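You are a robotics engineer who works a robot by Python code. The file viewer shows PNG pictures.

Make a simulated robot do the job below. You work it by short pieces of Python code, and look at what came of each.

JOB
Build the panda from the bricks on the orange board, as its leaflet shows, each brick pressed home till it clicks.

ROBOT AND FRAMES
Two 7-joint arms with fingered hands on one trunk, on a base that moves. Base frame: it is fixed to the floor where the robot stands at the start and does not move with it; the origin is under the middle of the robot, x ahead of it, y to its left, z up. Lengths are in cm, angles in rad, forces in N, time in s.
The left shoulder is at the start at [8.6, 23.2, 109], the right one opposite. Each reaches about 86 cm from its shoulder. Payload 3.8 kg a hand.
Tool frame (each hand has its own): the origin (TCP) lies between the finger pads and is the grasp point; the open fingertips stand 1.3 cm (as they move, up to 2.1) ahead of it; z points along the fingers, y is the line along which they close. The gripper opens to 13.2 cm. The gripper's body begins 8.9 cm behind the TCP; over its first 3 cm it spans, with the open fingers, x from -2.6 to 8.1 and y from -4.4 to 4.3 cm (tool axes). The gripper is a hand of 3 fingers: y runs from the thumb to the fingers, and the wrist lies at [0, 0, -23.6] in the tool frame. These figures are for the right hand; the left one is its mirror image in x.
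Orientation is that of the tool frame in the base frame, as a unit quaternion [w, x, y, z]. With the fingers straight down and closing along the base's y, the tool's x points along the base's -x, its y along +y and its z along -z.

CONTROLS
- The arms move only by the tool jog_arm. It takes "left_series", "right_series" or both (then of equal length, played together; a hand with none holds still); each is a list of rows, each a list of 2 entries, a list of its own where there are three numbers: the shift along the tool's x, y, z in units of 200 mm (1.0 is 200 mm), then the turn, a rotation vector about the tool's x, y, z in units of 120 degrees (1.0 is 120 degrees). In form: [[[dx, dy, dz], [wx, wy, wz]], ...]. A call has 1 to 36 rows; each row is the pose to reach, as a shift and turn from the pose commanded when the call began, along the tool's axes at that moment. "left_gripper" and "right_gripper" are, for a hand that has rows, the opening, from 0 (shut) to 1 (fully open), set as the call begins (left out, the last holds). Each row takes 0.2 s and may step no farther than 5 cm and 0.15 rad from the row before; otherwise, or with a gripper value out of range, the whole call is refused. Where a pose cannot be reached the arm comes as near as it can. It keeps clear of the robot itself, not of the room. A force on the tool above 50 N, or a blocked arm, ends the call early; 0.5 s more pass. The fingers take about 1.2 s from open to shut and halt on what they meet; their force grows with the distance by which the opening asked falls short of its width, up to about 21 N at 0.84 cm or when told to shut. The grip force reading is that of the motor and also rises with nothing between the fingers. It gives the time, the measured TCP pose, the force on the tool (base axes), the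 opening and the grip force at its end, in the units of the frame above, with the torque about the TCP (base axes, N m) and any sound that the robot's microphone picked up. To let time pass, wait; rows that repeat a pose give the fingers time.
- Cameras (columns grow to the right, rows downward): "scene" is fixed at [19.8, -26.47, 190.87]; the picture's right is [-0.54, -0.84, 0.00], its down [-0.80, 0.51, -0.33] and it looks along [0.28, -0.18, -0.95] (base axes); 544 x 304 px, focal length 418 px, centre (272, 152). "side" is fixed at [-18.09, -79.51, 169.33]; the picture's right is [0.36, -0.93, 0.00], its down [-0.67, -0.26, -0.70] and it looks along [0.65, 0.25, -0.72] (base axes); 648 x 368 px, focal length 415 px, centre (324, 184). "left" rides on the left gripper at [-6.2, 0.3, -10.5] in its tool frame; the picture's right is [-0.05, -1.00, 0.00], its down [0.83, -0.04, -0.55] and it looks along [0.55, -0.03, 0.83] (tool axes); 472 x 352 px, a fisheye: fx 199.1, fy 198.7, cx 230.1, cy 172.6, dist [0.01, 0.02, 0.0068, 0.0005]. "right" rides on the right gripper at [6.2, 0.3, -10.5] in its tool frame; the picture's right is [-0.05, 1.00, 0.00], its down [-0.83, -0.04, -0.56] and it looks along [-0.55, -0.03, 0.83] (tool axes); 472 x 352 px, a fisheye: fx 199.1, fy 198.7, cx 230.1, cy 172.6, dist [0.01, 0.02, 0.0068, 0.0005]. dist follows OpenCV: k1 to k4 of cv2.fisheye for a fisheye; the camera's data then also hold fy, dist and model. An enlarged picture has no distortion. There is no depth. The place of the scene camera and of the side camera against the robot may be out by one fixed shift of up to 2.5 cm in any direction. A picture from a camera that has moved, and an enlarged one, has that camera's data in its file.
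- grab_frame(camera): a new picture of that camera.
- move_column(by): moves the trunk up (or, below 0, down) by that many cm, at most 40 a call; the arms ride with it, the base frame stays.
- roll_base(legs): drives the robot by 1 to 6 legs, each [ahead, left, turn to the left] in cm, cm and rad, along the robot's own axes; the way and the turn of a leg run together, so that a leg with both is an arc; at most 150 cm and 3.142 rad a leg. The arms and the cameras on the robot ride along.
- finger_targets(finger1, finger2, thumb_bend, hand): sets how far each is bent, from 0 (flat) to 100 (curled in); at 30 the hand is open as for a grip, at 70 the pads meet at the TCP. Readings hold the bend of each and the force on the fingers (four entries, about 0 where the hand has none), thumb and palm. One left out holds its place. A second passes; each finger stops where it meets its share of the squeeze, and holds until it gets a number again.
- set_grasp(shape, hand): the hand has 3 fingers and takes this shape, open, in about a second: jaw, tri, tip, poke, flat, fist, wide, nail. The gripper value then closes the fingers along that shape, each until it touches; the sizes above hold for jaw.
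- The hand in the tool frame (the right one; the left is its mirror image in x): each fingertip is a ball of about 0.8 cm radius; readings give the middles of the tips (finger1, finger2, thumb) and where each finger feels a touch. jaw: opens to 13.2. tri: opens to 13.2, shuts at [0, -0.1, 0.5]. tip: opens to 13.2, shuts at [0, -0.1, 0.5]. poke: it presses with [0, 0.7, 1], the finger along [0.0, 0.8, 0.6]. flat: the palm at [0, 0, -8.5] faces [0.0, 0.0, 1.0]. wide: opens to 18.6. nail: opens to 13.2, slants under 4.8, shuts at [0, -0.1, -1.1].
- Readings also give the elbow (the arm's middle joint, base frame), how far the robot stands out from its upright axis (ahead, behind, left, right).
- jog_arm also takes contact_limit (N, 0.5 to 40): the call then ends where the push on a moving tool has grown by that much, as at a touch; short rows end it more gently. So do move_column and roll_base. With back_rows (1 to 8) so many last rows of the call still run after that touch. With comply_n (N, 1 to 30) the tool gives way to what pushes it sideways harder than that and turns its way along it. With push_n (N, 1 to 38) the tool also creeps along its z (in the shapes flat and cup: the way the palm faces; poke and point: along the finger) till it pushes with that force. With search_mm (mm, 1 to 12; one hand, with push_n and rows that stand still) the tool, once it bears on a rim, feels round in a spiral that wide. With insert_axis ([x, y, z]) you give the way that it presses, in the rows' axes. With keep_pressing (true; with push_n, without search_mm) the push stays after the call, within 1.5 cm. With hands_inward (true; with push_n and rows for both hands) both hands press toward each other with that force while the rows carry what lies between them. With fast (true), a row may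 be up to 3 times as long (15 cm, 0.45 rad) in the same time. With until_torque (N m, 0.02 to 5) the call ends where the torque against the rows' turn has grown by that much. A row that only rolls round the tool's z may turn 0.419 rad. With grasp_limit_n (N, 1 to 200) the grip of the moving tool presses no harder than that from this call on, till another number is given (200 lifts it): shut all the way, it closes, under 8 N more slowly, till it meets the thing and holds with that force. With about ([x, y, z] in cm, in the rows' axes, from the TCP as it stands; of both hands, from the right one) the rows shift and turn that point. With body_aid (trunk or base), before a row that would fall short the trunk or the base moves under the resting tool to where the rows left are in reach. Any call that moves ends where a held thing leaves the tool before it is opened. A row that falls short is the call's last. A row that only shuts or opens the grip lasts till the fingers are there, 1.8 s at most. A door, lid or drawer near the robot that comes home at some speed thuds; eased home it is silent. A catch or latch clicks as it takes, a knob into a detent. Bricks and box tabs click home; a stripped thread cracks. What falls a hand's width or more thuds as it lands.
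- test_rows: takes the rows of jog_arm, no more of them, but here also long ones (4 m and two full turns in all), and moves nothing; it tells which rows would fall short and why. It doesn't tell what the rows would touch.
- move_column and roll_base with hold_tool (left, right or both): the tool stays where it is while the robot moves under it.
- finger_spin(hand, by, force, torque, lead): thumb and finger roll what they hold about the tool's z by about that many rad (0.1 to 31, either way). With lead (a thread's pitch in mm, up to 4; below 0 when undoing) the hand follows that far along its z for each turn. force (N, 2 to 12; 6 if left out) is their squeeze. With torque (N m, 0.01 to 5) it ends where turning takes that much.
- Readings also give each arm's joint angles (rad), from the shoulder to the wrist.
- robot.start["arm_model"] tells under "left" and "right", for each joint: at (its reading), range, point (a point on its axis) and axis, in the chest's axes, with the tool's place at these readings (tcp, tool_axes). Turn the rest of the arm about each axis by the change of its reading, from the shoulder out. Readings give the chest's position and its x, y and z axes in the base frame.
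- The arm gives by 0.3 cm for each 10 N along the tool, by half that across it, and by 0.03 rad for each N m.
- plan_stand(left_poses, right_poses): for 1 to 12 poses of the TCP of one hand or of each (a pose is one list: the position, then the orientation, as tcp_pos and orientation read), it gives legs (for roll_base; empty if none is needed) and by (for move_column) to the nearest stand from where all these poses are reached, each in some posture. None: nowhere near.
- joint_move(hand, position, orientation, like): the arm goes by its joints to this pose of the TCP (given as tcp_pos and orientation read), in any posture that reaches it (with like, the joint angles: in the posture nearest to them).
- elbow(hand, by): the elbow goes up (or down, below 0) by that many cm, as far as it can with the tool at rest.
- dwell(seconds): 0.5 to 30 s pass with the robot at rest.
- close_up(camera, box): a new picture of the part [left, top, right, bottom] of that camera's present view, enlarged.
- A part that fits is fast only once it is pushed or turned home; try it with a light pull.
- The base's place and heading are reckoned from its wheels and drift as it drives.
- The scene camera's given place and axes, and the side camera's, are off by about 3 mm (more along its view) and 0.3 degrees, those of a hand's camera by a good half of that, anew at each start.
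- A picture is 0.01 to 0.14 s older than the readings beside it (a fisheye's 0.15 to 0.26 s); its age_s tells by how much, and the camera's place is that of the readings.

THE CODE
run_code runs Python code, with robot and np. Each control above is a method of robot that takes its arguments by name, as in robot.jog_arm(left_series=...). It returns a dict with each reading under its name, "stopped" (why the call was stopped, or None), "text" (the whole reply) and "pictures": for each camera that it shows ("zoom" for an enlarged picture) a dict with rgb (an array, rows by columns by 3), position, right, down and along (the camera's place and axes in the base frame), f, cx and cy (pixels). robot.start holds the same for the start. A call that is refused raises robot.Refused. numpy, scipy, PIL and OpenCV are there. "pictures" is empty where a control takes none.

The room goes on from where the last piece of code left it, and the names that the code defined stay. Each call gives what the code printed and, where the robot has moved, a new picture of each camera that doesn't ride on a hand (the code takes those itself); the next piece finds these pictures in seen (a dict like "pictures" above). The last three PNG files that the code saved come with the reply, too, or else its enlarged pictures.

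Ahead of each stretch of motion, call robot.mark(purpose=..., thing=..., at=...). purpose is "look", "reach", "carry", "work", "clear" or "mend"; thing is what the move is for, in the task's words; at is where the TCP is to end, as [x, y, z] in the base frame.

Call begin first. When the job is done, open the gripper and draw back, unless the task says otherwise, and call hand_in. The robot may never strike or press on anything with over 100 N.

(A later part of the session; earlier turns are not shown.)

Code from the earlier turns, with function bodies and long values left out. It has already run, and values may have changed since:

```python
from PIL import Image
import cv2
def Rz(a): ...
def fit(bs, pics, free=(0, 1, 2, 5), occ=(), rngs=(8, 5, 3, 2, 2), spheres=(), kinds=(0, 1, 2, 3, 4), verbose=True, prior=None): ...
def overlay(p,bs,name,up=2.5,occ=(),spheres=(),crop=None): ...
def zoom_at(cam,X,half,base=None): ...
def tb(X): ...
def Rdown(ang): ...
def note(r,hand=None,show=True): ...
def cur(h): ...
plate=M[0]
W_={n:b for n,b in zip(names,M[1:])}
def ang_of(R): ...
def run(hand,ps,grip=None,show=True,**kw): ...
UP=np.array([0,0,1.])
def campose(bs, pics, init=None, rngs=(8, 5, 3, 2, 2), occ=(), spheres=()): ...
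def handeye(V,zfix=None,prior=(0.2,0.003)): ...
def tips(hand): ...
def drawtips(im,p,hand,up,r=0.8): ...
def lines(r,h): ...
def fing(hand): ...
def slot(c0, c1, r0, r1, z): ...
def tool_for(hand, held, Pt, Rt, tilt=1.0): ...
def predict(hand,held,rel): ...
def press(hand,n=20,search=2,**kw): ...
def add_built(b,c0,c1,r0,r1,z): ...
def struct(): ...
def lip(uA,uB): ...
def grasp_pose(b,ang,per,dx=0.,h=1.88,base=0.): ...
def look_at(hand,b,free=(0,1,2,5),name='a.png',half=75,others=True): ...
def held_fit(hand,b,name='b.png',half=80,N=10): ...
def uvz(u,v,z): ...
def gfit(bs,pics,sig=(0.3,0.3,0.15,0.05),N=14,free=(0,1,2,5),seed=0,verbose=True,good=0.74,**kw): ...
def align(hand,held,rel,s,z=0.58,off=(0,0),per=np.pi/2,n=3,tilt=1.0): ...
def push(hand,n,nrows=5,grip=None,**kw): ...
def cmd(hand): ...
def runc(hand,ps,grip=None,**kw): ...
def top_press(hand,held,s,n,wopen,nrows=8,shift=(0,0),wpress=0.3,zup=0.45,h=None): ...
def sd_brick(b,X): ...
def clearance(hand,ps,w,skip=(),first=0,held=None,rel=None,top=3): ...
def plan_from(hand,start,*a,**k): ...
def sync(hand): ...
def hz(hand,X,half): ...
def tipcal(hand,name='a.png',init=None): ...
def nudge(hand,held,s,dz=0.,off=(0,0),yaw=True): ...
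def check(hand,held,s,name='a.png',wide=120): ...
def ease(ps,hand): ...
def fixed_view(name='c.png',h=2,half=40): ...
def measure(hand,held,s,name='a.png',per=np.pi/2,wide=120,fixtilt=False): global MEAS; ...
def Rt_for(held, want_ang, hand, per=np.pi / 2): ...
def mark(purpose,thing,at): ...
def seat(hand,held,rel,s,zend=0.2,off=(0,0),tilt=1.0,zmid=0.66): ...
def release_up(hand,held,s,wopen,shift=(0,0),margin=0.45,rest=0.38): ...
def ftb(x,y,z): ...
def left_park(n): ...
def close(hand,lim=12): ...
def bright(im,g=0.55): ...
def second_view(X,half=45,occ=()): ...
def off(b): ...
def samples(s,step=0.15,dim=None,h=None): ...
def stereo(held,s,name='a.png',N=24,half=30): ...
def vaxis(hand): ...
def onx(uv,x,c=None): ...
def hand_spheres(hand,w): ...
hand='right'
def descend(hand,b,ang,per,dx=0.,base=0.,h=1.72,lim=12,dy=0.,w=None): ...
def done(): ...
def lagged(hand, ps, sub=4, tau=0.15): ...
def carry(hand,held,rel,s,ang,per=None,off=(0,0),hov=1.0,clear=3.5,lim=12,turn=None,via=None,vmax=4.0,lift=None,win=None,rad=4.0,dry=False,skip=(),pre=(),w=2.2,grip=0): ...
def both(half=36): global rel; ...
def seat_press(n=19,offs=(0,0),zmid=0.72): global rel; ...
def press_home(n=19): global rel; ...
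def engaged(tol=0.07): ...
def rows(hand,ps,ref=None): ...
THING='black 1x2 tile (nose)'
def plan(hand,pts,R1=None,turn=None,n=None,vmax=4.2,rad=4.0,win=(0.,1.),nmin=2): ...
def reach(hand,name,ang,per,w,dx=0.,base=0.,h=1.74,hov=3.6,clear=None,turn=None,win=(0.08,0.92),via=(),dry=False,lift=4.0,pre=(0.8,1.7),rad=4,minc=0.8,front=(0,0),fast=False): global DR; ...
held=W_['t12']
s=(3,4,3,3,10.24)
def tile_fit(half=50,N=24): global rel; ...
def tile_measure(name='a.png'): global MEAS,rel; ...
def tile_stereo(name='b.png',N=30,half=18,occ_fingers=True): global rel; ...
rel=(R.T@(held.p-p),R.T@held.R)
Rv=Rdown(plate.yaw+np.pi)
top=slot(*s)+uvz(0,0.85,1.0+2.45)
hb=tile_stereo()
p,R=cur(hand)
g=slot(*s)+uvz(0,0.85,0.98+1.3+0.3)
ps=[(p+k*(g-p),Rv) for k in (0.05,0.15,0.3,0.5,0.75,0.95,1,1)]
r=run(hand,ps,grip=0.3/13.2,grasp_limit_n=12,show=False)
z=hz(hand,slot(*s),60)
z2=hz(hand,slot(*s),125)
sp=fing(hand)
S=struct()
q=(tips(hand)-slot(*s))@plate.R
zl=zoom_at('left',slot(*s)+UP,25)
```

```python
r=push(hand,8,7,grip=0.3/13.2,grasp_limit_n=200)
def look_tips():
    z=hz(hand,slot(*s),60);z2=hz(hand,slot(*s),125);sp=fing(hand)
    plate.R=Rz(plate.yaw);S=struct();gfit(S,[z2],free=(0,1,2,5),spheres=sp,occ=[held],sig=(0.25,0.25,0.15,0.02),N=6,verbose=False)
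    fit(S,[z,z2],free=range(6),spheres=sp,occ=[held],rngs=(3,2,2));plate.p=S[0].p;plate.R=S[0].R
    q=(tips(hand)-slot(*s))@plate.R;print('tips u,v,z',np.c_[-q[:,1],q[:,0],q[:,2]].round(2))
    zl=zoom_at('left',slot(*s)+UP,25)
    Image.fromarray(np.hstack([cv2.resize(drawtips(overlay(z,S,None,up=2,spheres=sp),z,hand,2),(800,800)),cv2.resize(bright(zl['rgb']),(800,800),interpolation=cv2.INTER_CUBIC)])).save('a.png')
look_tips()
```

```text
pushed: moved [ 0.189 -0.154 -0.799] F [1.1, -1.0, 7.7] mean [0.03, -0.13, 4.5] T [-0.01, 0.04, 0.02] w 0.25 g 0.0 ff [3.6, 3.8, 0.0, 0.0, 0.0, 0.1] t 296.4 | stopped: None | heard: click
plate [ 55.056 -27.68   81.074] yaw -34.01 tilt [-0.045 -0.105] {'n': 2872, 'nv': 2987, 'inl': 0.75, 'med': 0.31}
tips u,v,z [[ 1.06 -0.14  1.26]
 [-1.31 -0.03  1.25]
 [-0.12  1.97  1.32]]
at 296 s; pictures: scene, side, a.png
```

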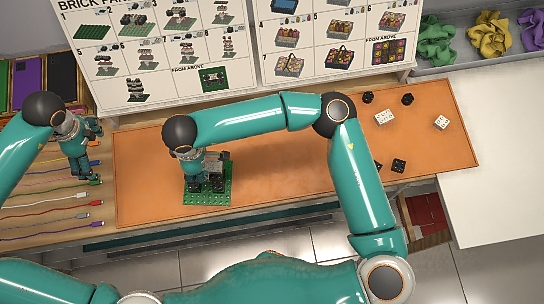

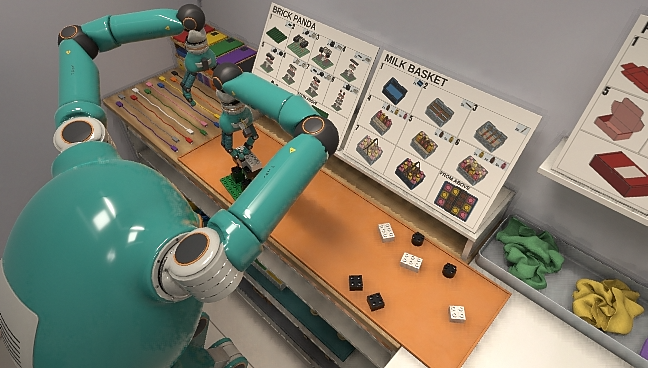

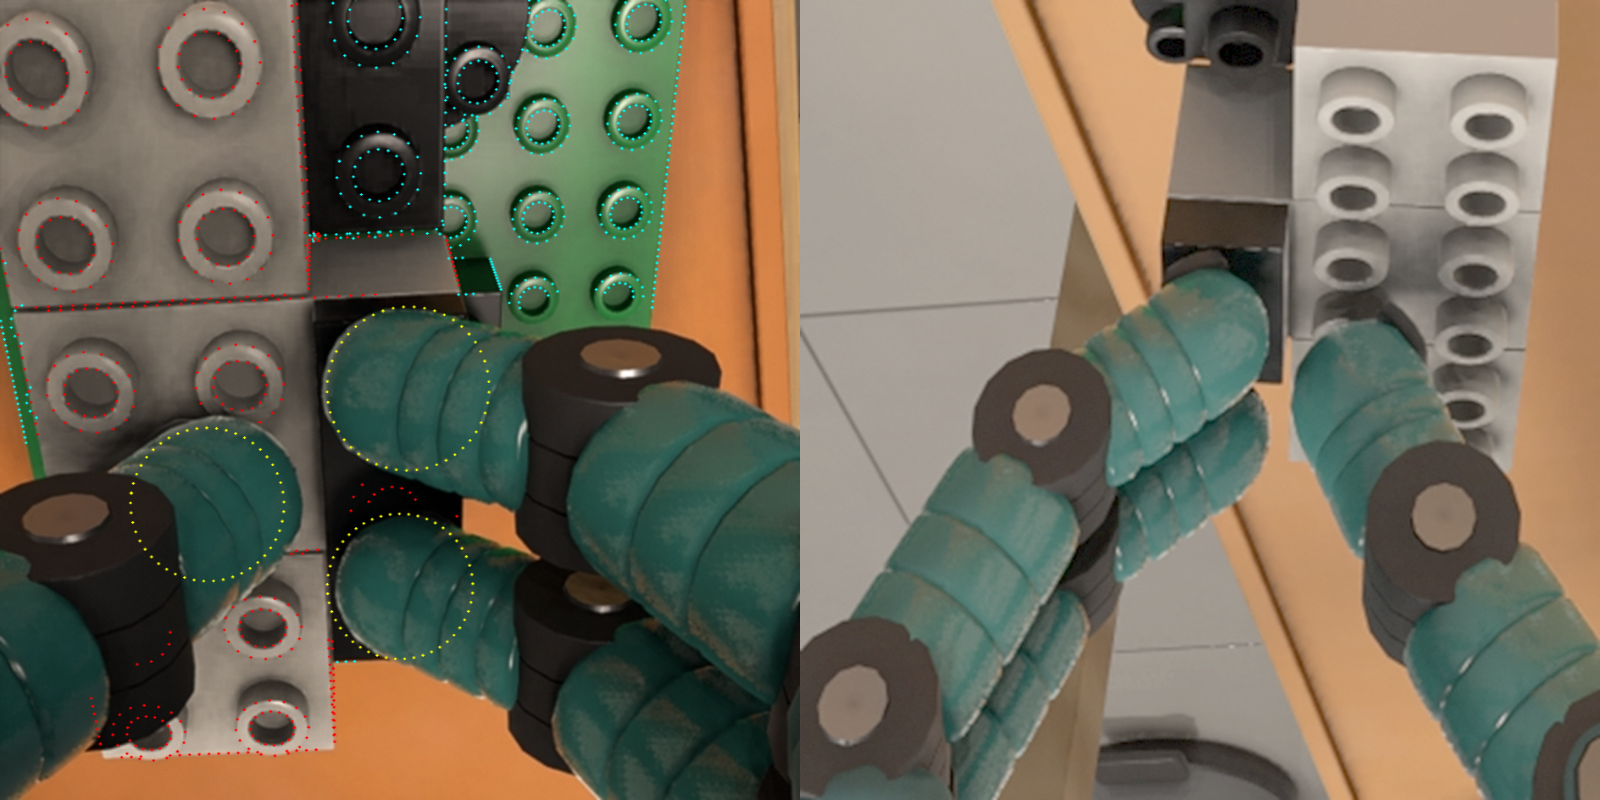

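```python
done()
THING='white 2x2 brick'
held=W_['w22d']
r=reach(hand,'w22d',np.radians(196),np.pi/2,6.0,h=1.92,lift=4.0,clear=8,pre=(1.0,2.2))
if r is not None: o=look_at(hand,held)
```

```text
27 rows, heading -164.4; every row is in reach
 way [('built:w23b', (2.38, 10, 0)), ('built:t12', (2.62, 10, 18)), ('w22d', (2.86, 119, 9))]  at grasp [('r3', (4.0, 0, 4)), ('shelf', (8.39, 0, 6)), ('w23c', (8.85, 0, 5))]
reached: p [34.69, -92.7, 86.61] want [ 34.545 -92.477  86.52 ] w 6.05 F [0.5, 0.2, 0.3] q [1.592, 1.819, -1.312, 1.417, -1.297, 1.403, -0.681] t 302.0 None None
w22d [ 34.633 -92.477  81.016] yaw -164.05 tilt [0. 0.] {'n': 240, 'nv': 260, 'inl': 0.85, 'med': 0.2}
   moved from map [ 0.04  -0.014  0.016] 0.31
at 302 s; pictures: scene, side, a.png
```

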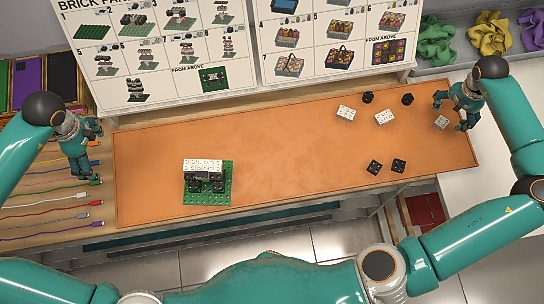

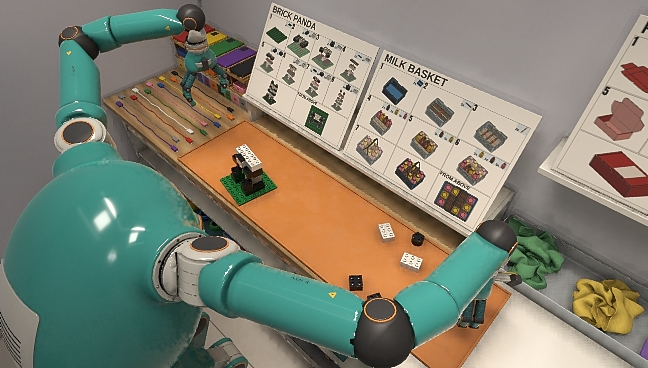

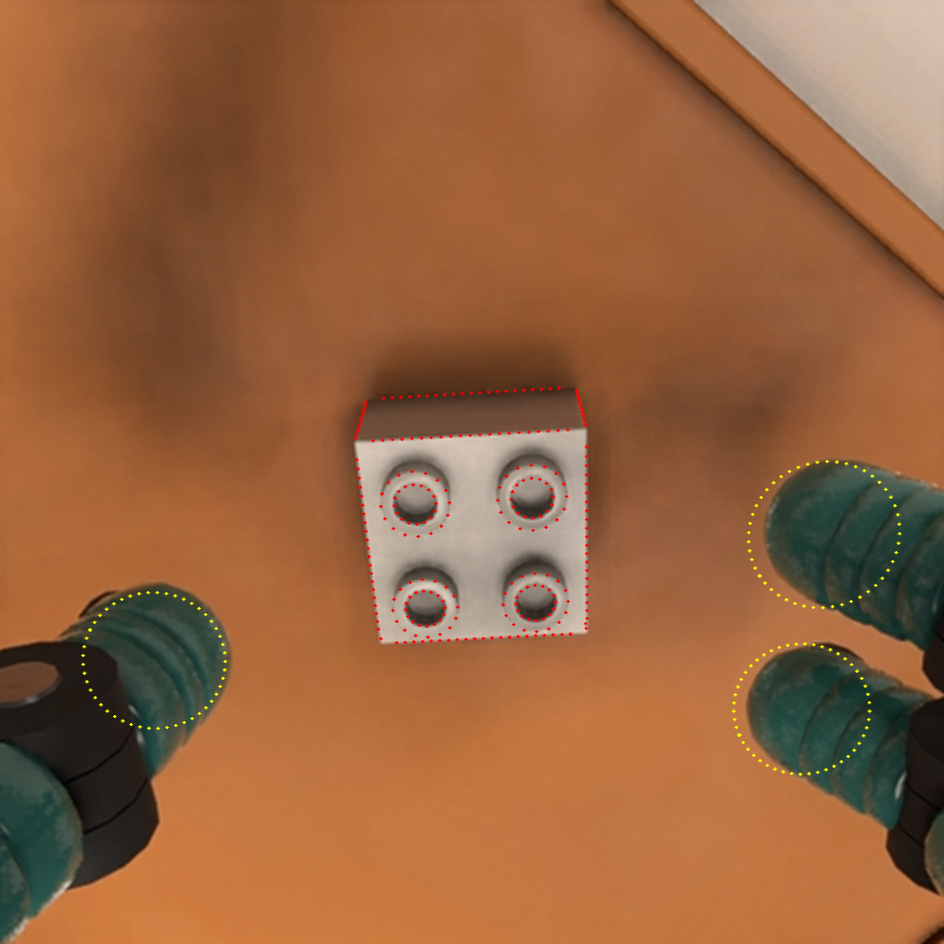

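```python
rel=descend(hand,held,np.radians(196),np.pi/2,h=1.93,w=4.8)
print(rel is not None)
s=(3,4,4,5,10.24)
if rel is not None: carry(hand,held,rel,s,ang_of(cur(hand)[1])+np.radians(40),off=(0,0.3),hov=1.35,clear=4.5,w=2.9,rad=3.5,lift=7,dry=True)
```

```text
down: p [34.57, -92.62, 83.0] want [ 34.585 -92.491  82.946] F [-0.4, -0.9, 0.5] w 4.8 None None
closed: p [34.57, -92.63, 83.01] F [-0.6, -0.1, 1.0] w 2.75 g 12.3 ff [3.2, 3.0, 0.0, 0.1, 6.0, 0.1] t 304.6 None None
w22d [ 34.572 -92.373  81.107] yaw -164.04 tilt [ 0.114 -0.164] {'n': 206, 'nv': 225, 'inl': 0.81, 'med': 0.21}
   in tool [ 0.025 -0.029  1.956] tips in brick [[2.13, 1.1, 1.48], [2.09, -1.21, 1.51], [-2.17, -0.03, 1.59]]
True
27 rows to heading -124.2 [('built:t12', (0.77, 25, 40)), ('built:w23b', (0.92, 26, 40)), ('built:w22c', (0.98, 26, 37)), ('built:w22b', (0.98, 26, 57))]
  with lag [('built:t12', (0.77, 112, 35)), ('built:w23b', (0.92, 112, 40)), ('built:w22c', (0.98, 119, 37)), ('built:w22b', (0.98, 119, 56))]
at 305 s; pictures: scene, side, b.png
```

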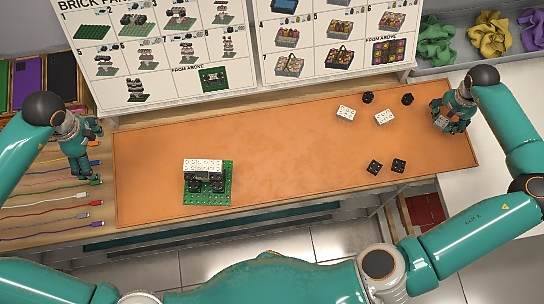

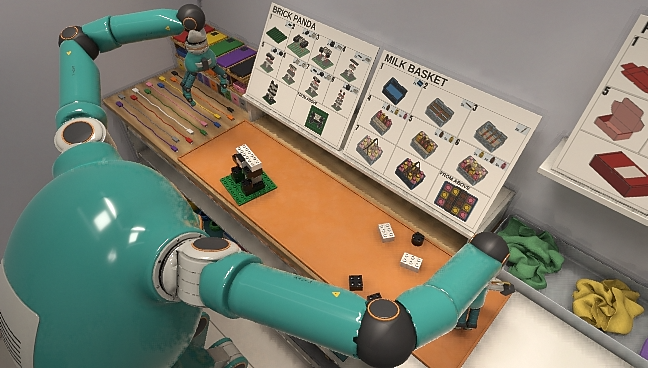

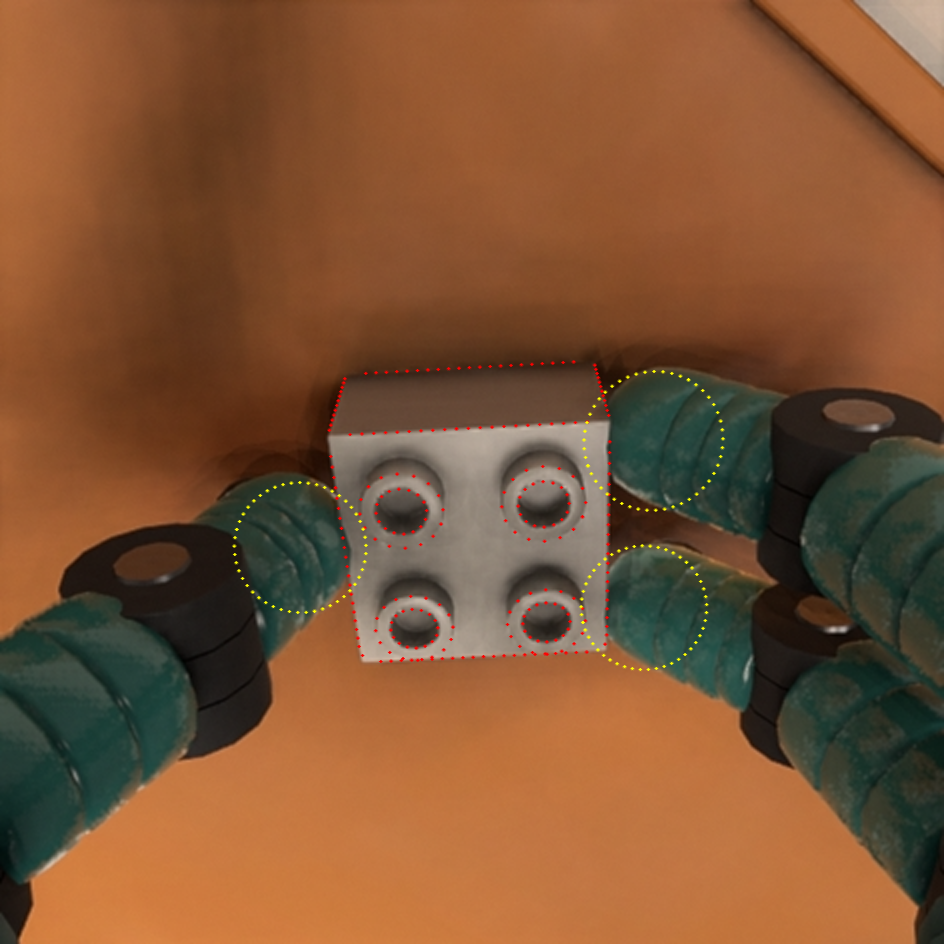

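```python
r=carry(hand,held,rel,s,ang_of(cur(hand)[1])+np.radians(40),off=(0,0.3),hov=1.35,clear=4.5,w=2.9,rad=3.5,lift=7)
if r is not None: rel=measure(hand,held,s);print(((tips(hand)-held.p)@plate.R).round(2))
```

```text
27 rows to heading -124.2 [('built:t12', (0.77, 25, 40)), ('built:w23b', (0.92, 26, 40)), ('built:w22c', (0.98, 26, 37)), ('built:w22b', (0.98, 26, 57))]
  with lag [('built:t12', (0.77, 112, 35)), ('built:w23b', (0.92, 112, 40)), ('built:w22c', (0.98, 119, 37)), ('built:w22b', (0.98, 119, 56))]
carried: p [56.59, -29.01, 95.21] want [ 56.589 -28.745  95.176] F [-0.8, -0.3, 0.2] w 2.72 g 12.2 ff [5.6, 4.9, 0.1, 0.0, 10.6, 0.0] q [2.224, 0.468, -1.216, 1.552, -1.377, 1.679, 0.227] t 310.1 None None
w22d [ 56.606 -28.947  93.37 ] yaw -123.88 tilt [-0.362 -1.785] {'n': 203, 'nv': 228, 'inl': 0.8, 'med': 0.21}
plate [ 55.172 -27.871  81.011] yaw -33.98 tilt [-0.025  0.21 ] {'n': 3419, 'nv': 3813, 'inl': 0.73, 'med': 0.31}
   offset u 0.125 v 0.221 z 1.514  dyaw 0.09  tilt u 1.84 v 0.84
   in tool [ 0.031 -0.036  1.895] tips z [1.48 1.49 1.46]
[[ 1.11 -2.15  1.39]
 [-1.2  -2.12  1.44]
 [-0.07  2.17  1.54]]
at 310 s; pictures: scene, side, a.png
```

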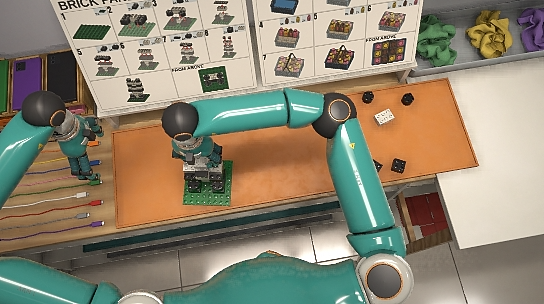

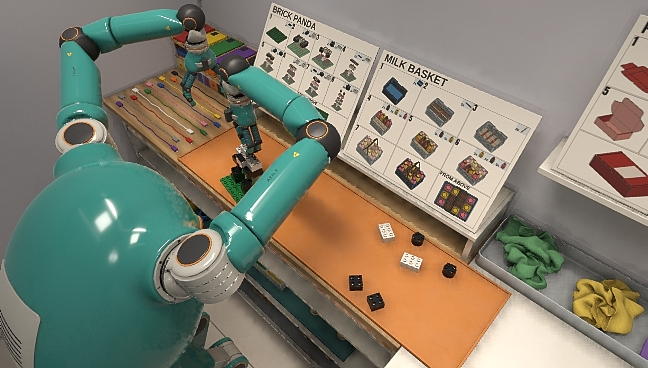

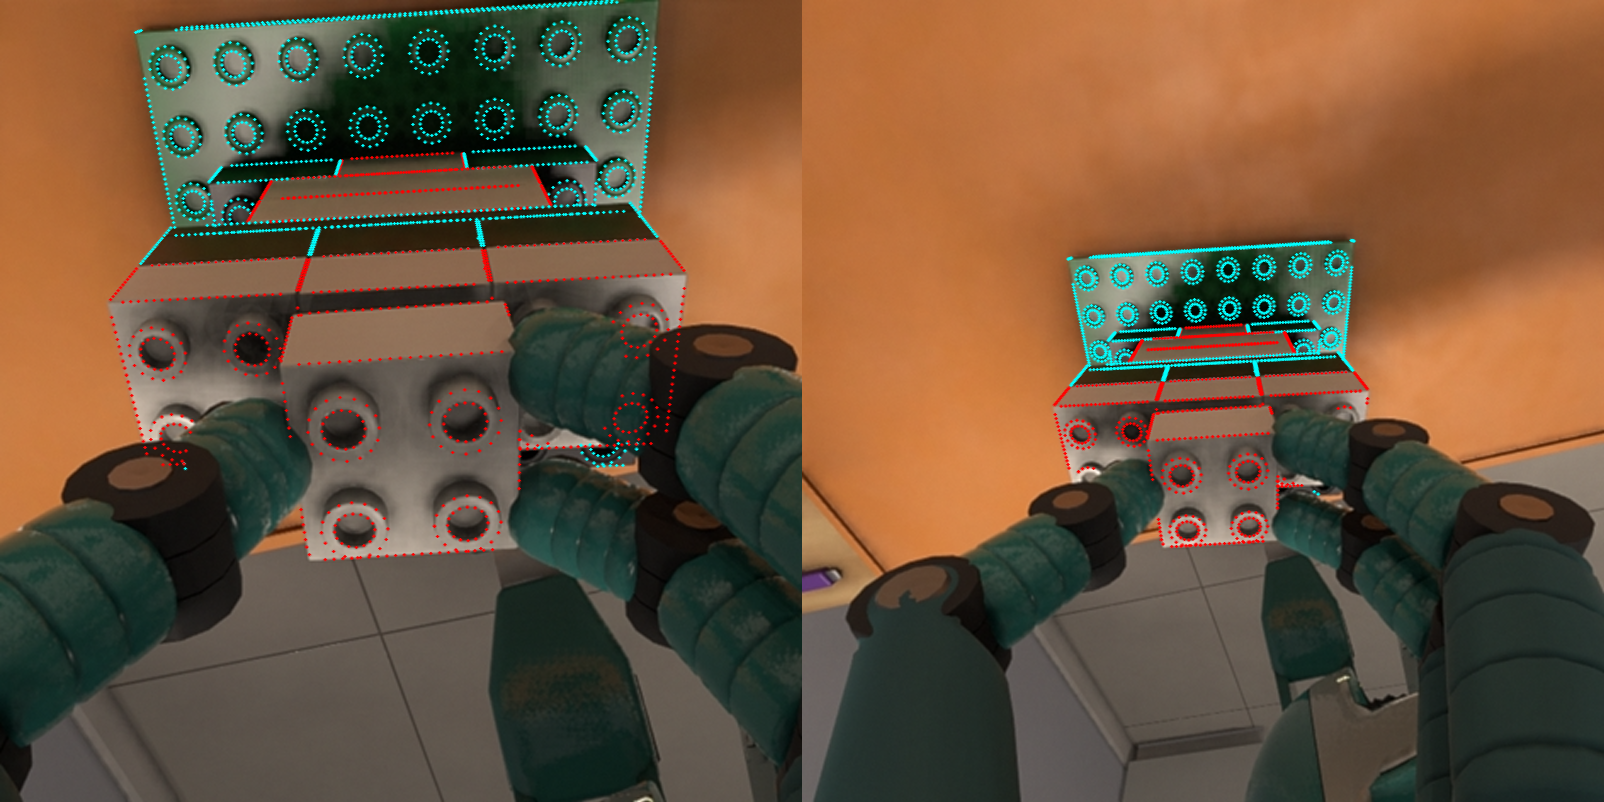

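```python
if both(half=30):
    ok=seat_press(n=18,offs=(0,0.03),zmid=0.85);print(ok)
```

```text
w22d [ 56.606 -28.948  93.372] yaw -123.78 tilt [-0.357 -1.775] {'n': 207, 'nv': 228, 'inl': 0.8, 'med': 0.2}
plate [ 55.173 -27.871  81.008] yaw -33.98 tilt [-0.031  0.21 ] {'n': 3358, 'nv': 3735, 'inl': 0.74, 'med': 0.31}
   offset u 0.126 v 0.222 z 1.519  dyaw 0.20  tilt u 1.83 v 0.84
   in tool [ 0.032 -0.035  1.894] tips z [1.48 1.48 1.46]
plate [ 55.172 -27.685  81.101] yaw -34.20 tilt [-0.134  0.183] {'n': 3223, 'nv': 3389, 'inl': 0.78, 'med': 0.34}
0.78 u 0.124 v 0.209 z 1.493 yaw 0.23 tilt 1.67 0.80
0.78 u 0.124 v 0.209 z 1.493 yaw 0.23 tilt 1.67 0.80
0.78 u 0.124 v 0.209 z 1.493 yaw 0.23 tilt 1.67 0.80
   in tool [ 0.019 -0.037  1.92 ] tips [[2.11, 1.09, 1.5], [2.07, -1.22, 1.51], [-2.21, -0.07, 1.5]]
agree within 0.029 -> u 0.125 v 0.216 z 1.506 yaw 0.21 tilt 1.75 0.82
seated: F [-0.3, 0.9, 3.4] w 2.72 ff [5.8, 5.2, 0.0, 0.0, 11.1, 0.0] t 311.6 None heard None
w22d [ 56.451 -28.64   92.299] yaw -123.97 tilt [-0.202  0.331] {'n': 206, 'nv': 229, 'inl': 0.79, 'med': 0.22}
plate [ 55.143 -27.772  81.076] yaw -34.04 tilt [-0.105  0.191] {'n': 3402, 'nv': 3832, 'inl': 0.74, 'med': 0.3}
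   offset u 0.006 v 0.008 z 0.378  dyaw 0.06  tilt u -0.06 v -0.16
   in tool [ 0.031 -0.038  1.858] tips z [1.44 1.45 1.43]
pushed: moved [ 0.182 -0.166 -0.607] F [0.2, -0.9, 19.4] mean [-0.18, -0.84, 13.86] T [0.0, -0.02, 0.0] w 2.86 g 21.1 ff [11.9, 11.6, 0.1, 0.0, 23.0, 0.0] t 313.4 | stopped: None | heard: click
w22d [ 56.52  -28.621  91.886] yaw -123.85 tilt [-0.132  0.324] {'n': 210, 'nv': 232, 'inl': 0.79, 'med': 0.29}
plate [ 55.198 -27.752  80.986] yaw -34.02 tilt [-0.074  0.227] {'n': 3219, 'nv': 3625, 'inl': 0.75, 'med': 0.28}
   offset u 0.008 v 0.018 z 0.055  dyaw 0.18  tilt u -0.05 v -0.10
   in tool [ 0.04  -0.027  1.676] tips z [1.17 1.31 1.26]
True
at 313 s; pictures: scene, side, b.png, a.png
```

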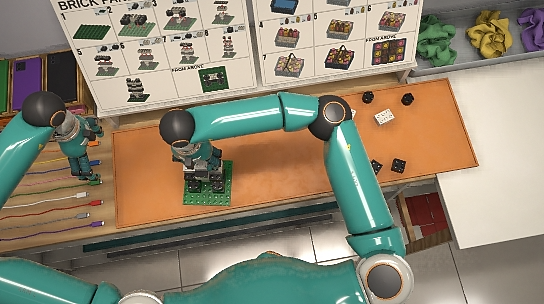

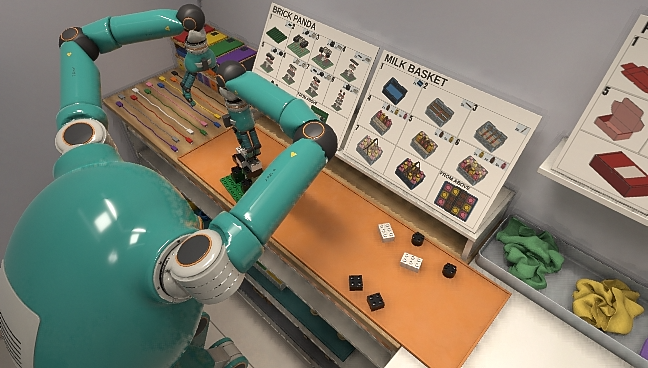

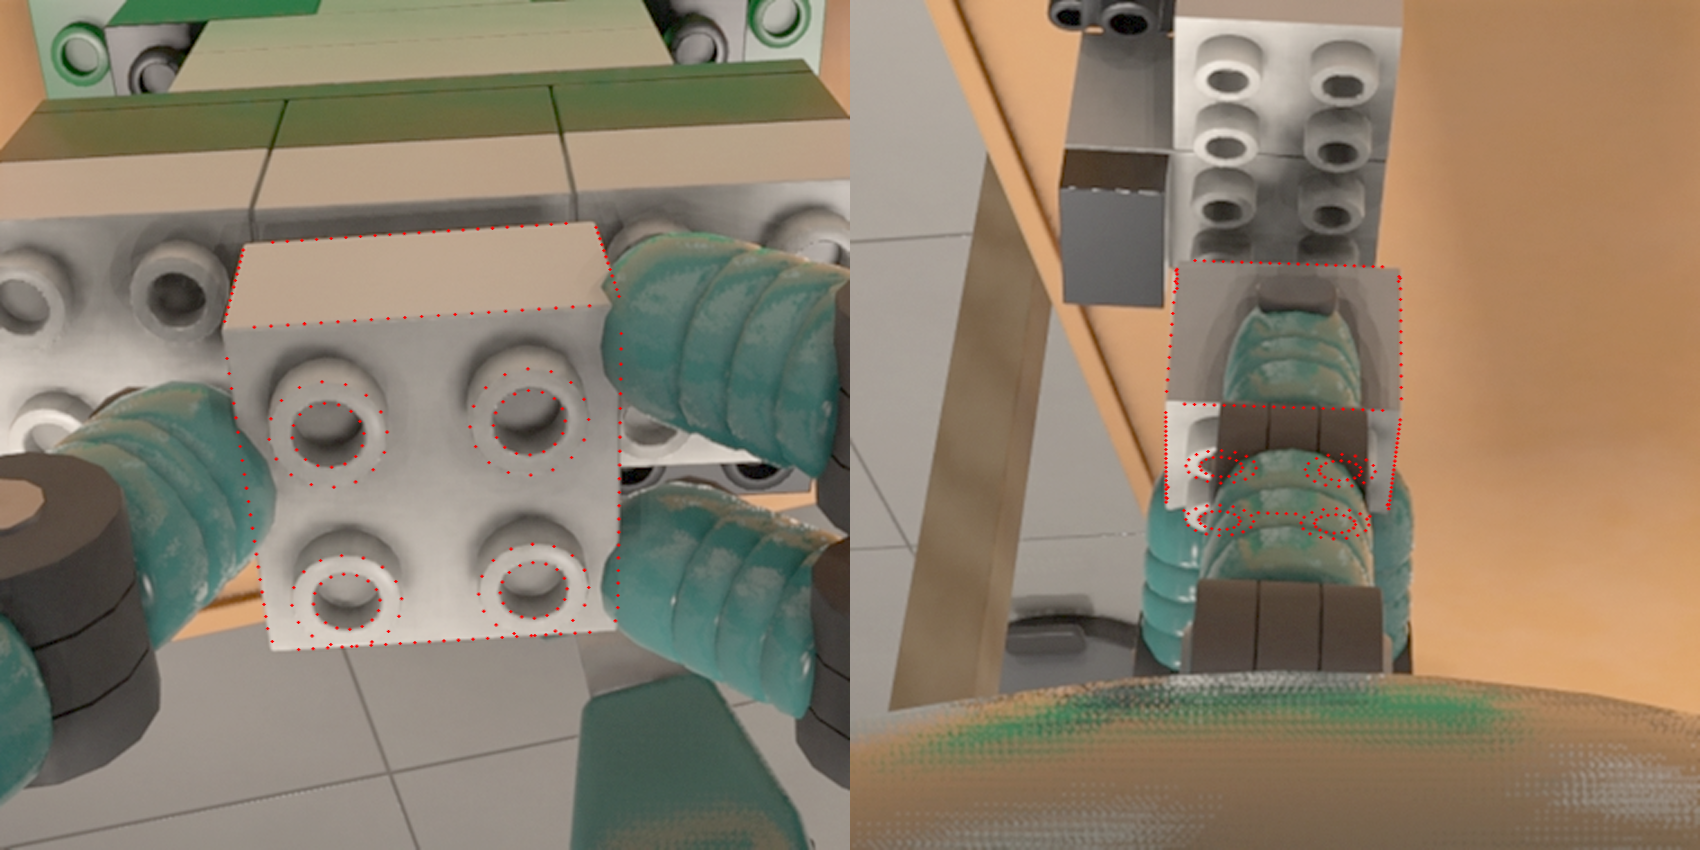

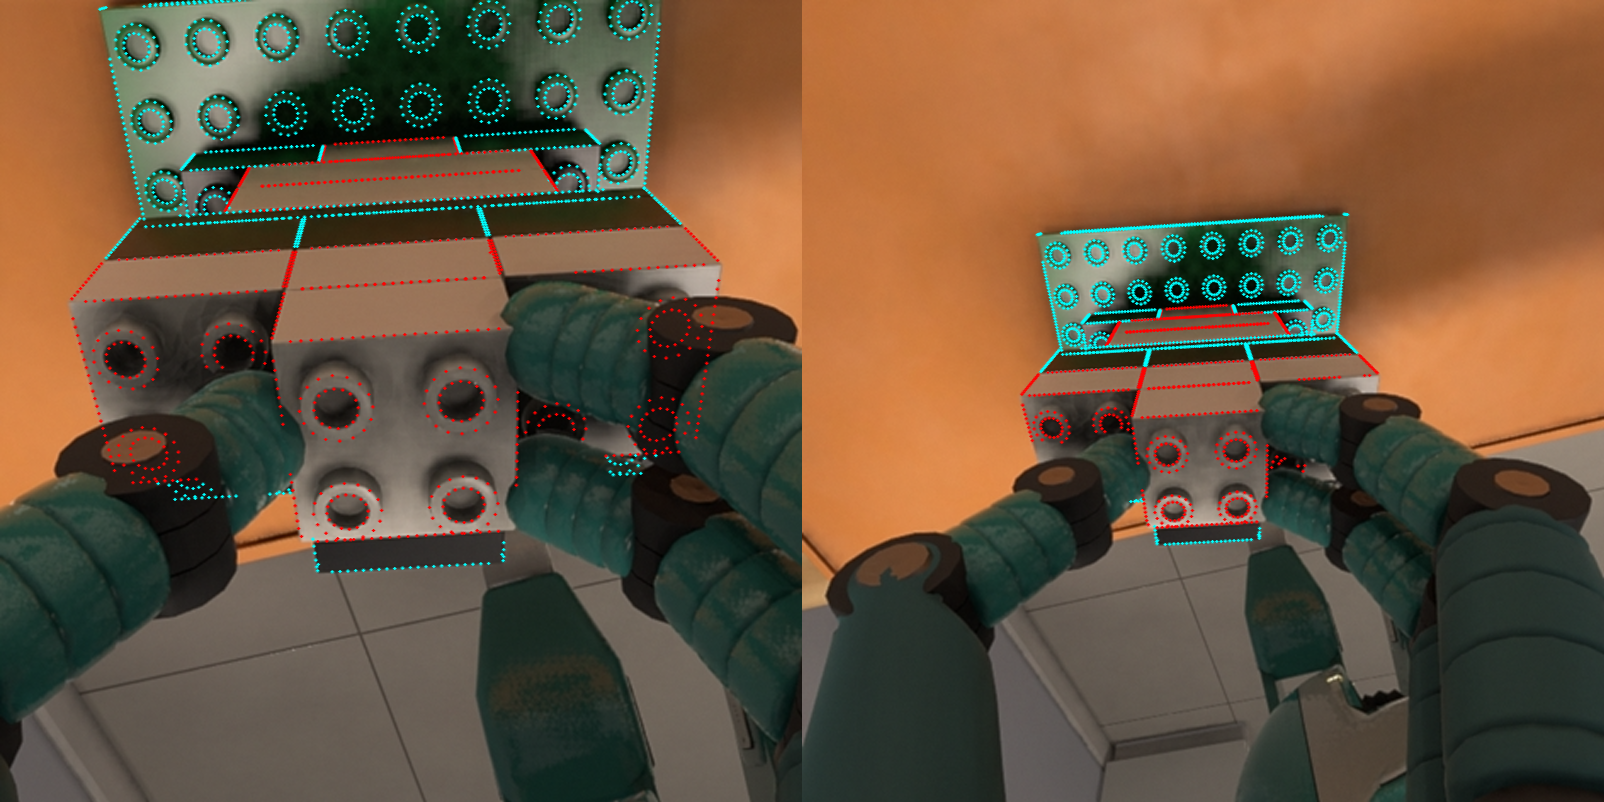

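```python
z=hz(hand,slot(*s)+uvz(0,1.6,0),35);Image.fromarray(cv2.resize(bright(z['rgb']),(700,700),interpolation=cv2.INTER_CUBIC)).save('a.png')
done()
THING='black 2x2 brick'
PRE3=(0.05,0.25,1.2,2.4)
for nm,a in (('k22b',202),('k22b',112),('k22c',219),('k22c',129)):
    print(nm,a);reach(hand,nm,np.radians(a),np.pi/2,5.2,h=1.93,lift=5.0,clear=8,pre=PRE3,dry=True)
```

```text
k22b 202
22 rows, heading -157.4; every row is in reach
 way [('built:w22d', (1.56, 18, 9)), ('built:w22c', (2.25, 18, 0)), ('built:w22b', (2.31, 18, 9))]  at grasp [('k22c', (0.16, 0, 19)), ('leaflet', (9.0, 0, 0)), ('w23a', (9.87, 0, 6))]
k22b 112
28 rows, heading 112.6; every row is in reach
 way [('built:w22d', (1.5, 18, 9)), ('built:w22c', (2.17, 18, 0)), ('built:w22b', (2.22, 18, 9))]  at grasp [('k22c', (2.43, 0, 2)), ('w23c', (7.54, 0, 5)), ('leaflet', (9.0, 0, 0))]
k22c 219
25 rows, heading -140.6; every row is in reach
 way [('built:w22d', (1.54, 18, 9)), ('built:w22c', (2.22, 18, 0)), ('built:w22b', (2.27, 18, 9))]  at grasp [('k22b', (0.6, 0, 1)), ('leaflet', (9.0, 0, 0)), ('w23c', (9.51, 0, 4))]
k22c 129
25 rows, heading 129.4; every row is in reach
 way [('built:w22d', (1.54, 18, 9)), ('built:w22c', (2.22, 18, 0)), ('built:w22b', (2.27, 18, 9))]  at grasp [('k22b', (2.58, 0, 9)), ('w23c', (8.16, 0, 5)), ('leaflet', (9.0, 0, 0))]
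at 313 s; pictures: scene, side, a.png
```

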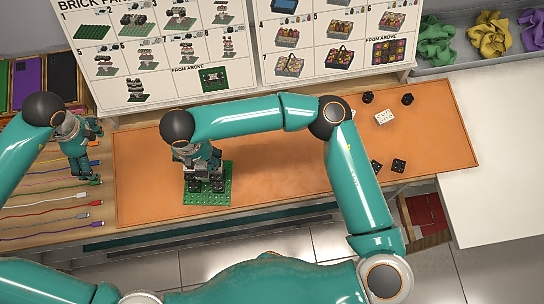

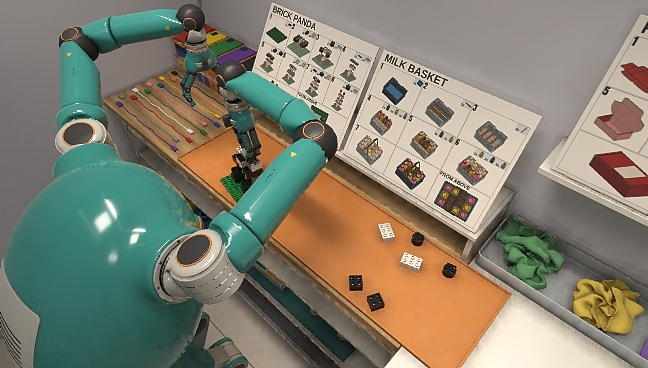

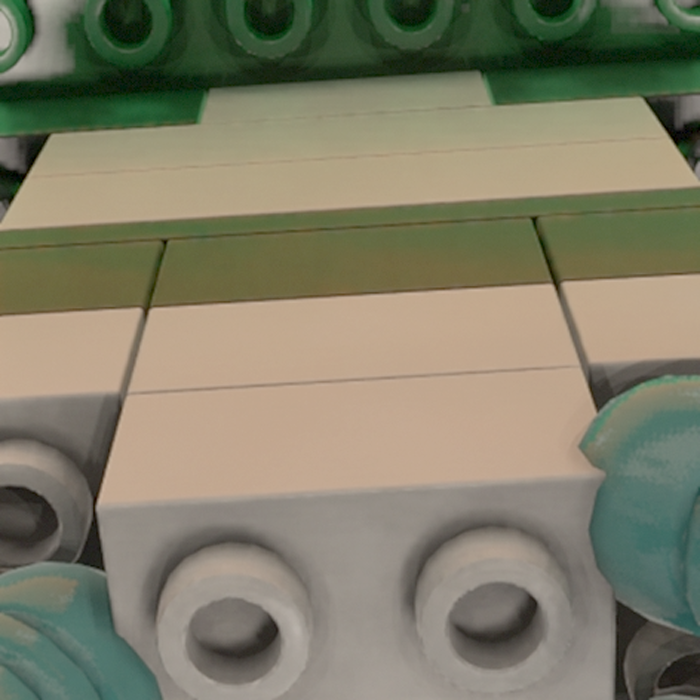

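```python
held=W_['k22c']
r=reach(hand,'k22c',np.radians(129),np.pi/2,5.4,dx=-0.15,h=1.93,lift=5.0,clear=8,pre=PRE3)
if r is not None: o=look_at(hand,held)
```

```text
25 rows, heading 129.4; every row is in reach
 way [('built:w22d', (1.61, 18, 9)), ('built:w22c', (2.21, 18, 0)), ('built:w22b', (2.27, 18, 9))]  at grasp [('k22b', (2.46, 0, 9)), ('w23c', (8.02, 0, 5)), ('leaflet', (9.0, 0, 0))]
reached: p [30.87, -74.32, 86.71] want [ 31.027 -74.135  86.53 ] w 5.46 F [-0.3, 0.9, -0.9] q [1.672, 2.059, -1.328, 2.218, -1.358, 1.314, 1.051] t 318.5 None None
k22c [ 30.89  -74.171  80.932] yaw -140.34 tilt [0. 0.] {'n': 242, 'nv': 260, 'inl': 0.82, 'med': 0.2}
   moved from map [-0.053  0.098 -0.068] 0.21
at 319 s; pictures: scene, side, a.png
```

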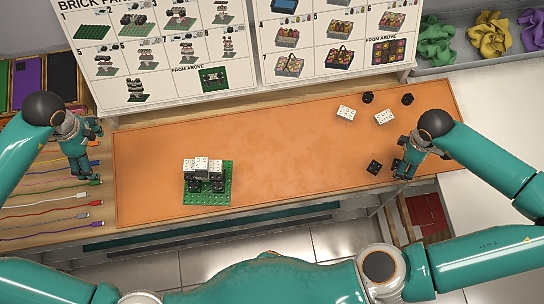

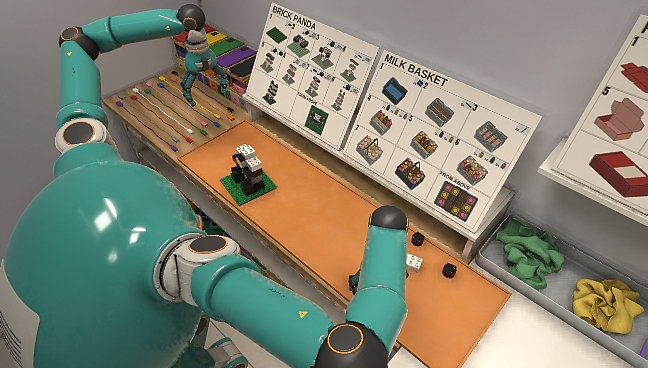

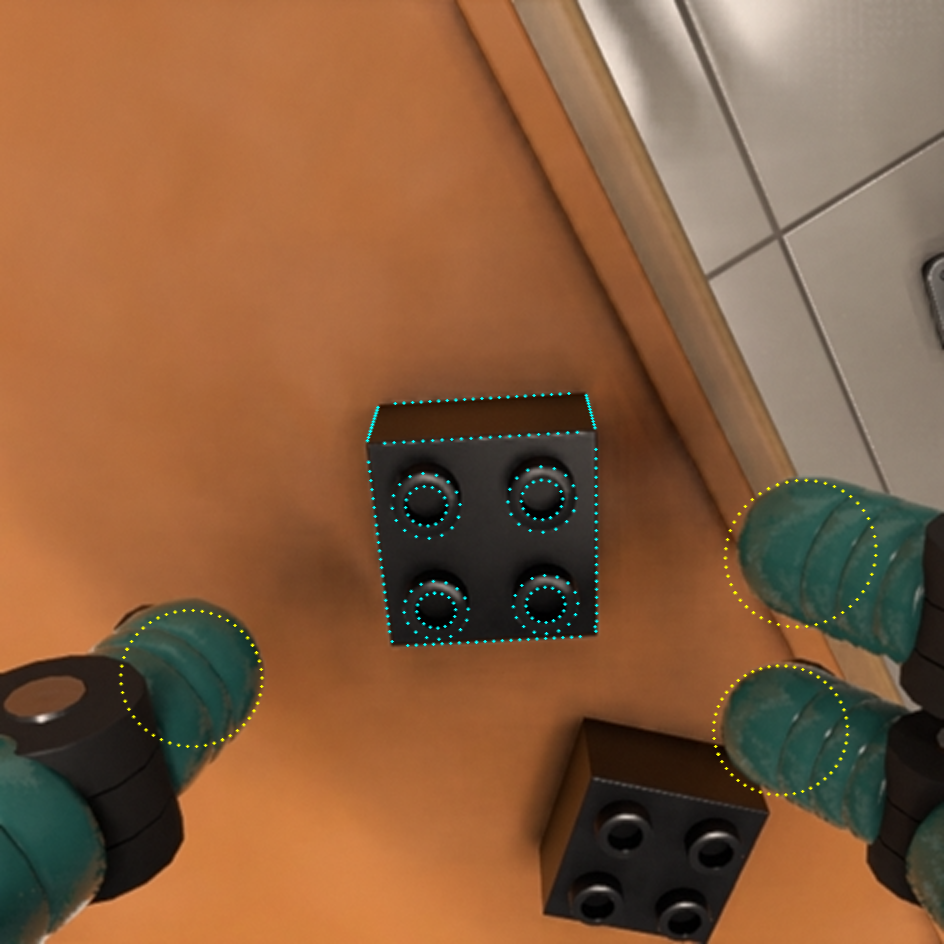

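```python
held.p[2]=80.97
rel=descend(hand,held,np.radians(129),np.pi/2,dx=-0.15,h=1.92,w=4.7)
print(rel is not None)
if rel is not None:
    p,R=cur(hand);print('finger x about the brick',((tips(hand)-held.p)@R)[:,0].round(2))
```

```text
down: p [31.01, -74.11, 82.99] want [ 30.973 -74.036  82.89 ] F [0.3, -0.1, 0.1] w 4.67 None None
closed: p [31.04, -74.12, 82.98] F [-0.4, 0.0, 0.0] w 2.85 g 12.2 ff [4.6, 4.0, 0.1, 0.1, 8.5, 0.0] t 321.1 None None
k22c [ 30.891 -74.105  80.916] yaw -139.43 tilt [-0.032 -0.712] {'n': 220, 'nv': 232, 'inl': 0.84, 'med': 0.21}
   in tool [ 0.242 -0.038  1.969] tips in brick [[0.91, -2.16, 1.42], [-1.5, -2.14, 1.46], [-0.11, 2.22, 1.55]]
True
finger x about the brick [ 0.96 -1.45 -0.15]
at 321 s; pictures: scene, side, b.png
```

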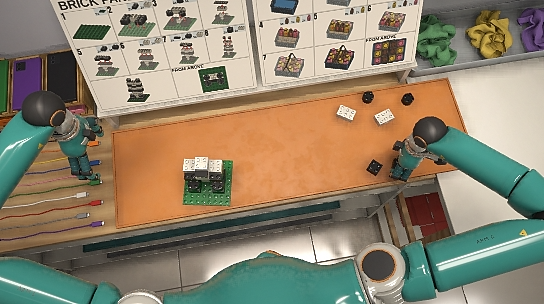

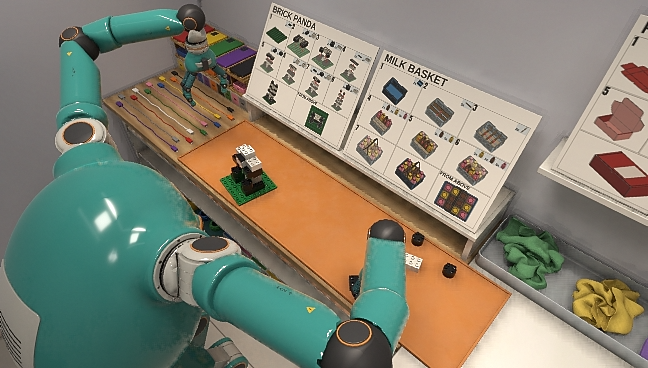

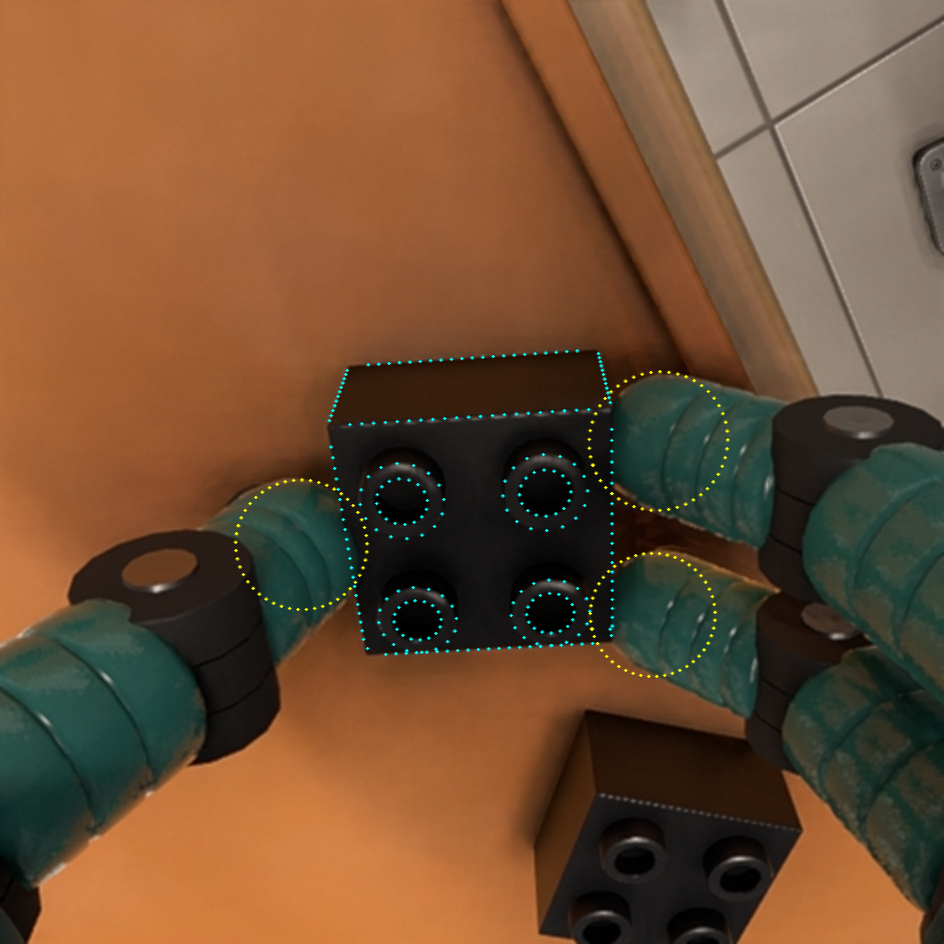

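```python
s=(1,2,4,5,10.24)
r=carry(hand,held,rel,s,plate.yaw+np.pi,off=(-0.9,0),hov=1.25,clear=6.2,w=2.9,rad=2.8,lift=9.5)
if r is not None: ok=both(half=30);print(((tips(hand)-held.p)@plate.R).round(2))
```

```text
25 rows to heading 144.9 [('built:w22c', (0.82, 23, 46)), ('built:w22d', (0.9, 24, 57)), ('built:t12', (1.09, 24, 55)), ('built:w23b', (1.48, 24, 57))]
  with lag [('built:w22c', (0.82, 104, 46)), ('built:w22d', (0.83, 88, 57)), ('built:t12', (1.09, 111, 55)), ('built:w23b', (1.48, 111, 57))]
carried: p [58.88, -25.22, 94.99] want [ 58.912 -25.013  95.088] F [-0.9, 0.5, -0.6] w 2.87 g 12.0 ff [5.2, 4.9, 0.0, 0.0, 10.1, 0.0] q [2.288, 0.332, -1.299, 1.353, -1.351, 1.632, 1.751] t 326.2 None None
k22c [ 58.762 -25.27   93.152] yaw -124.09 tilt [-0.751  0.776] {'n': 209, 'nv': 229, 'inl': 0.76, 'med': 0.22}
plate [ 54.979 -27.689  81.099] yaw -34.06 tilt [-0.113  0.051] {'n': 2858, 'nv': 2962, 'inl': 0.74, 'med': 0.31}
   offset u -0.927 v 0.205 z 1.208  dyaw -0.03  tilt u -0.24 v -0.93
   in tool [ 0.229 -0.023  1.871] tips z [1.36 1.35 1.57]
plate [ 55.164 -27.677  81.107] yaw -34.17 tilt [-0.159  0.103] {'n': 3014, 'nv': 3212, 'inl': 0.78, 'med': 0.33}
0.74 u -0.901 v 0.200 z 1.252 yaw -0.11 tilt -0.38 -0.83
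0.74 u -0.901 v 0.200 z 1.252 yaw -0.11 tilt -0.38 -0.83
0.74 u -0.901 v 0.200 z 1.252 yaw -0.11 tilt -0.38 -0.83
   in tool [ 0.256 -0.018  1.827] tips [[0.91, -2.11, 1.31], [-1.45, -2.1, 1.31], [-0.28, 2.14, 1.53]]
agree within 0.052 -> u -0.914 v 0.202 z 1.230 yaw -0.07 tilt -0.31 -0.88
[[-2.14 -0.91  1.31]
 [-2.12  1.45  1.29]
 [ 2.11  0.27  1.58]]
at 326 s; pictures: scene, side, b.png
```

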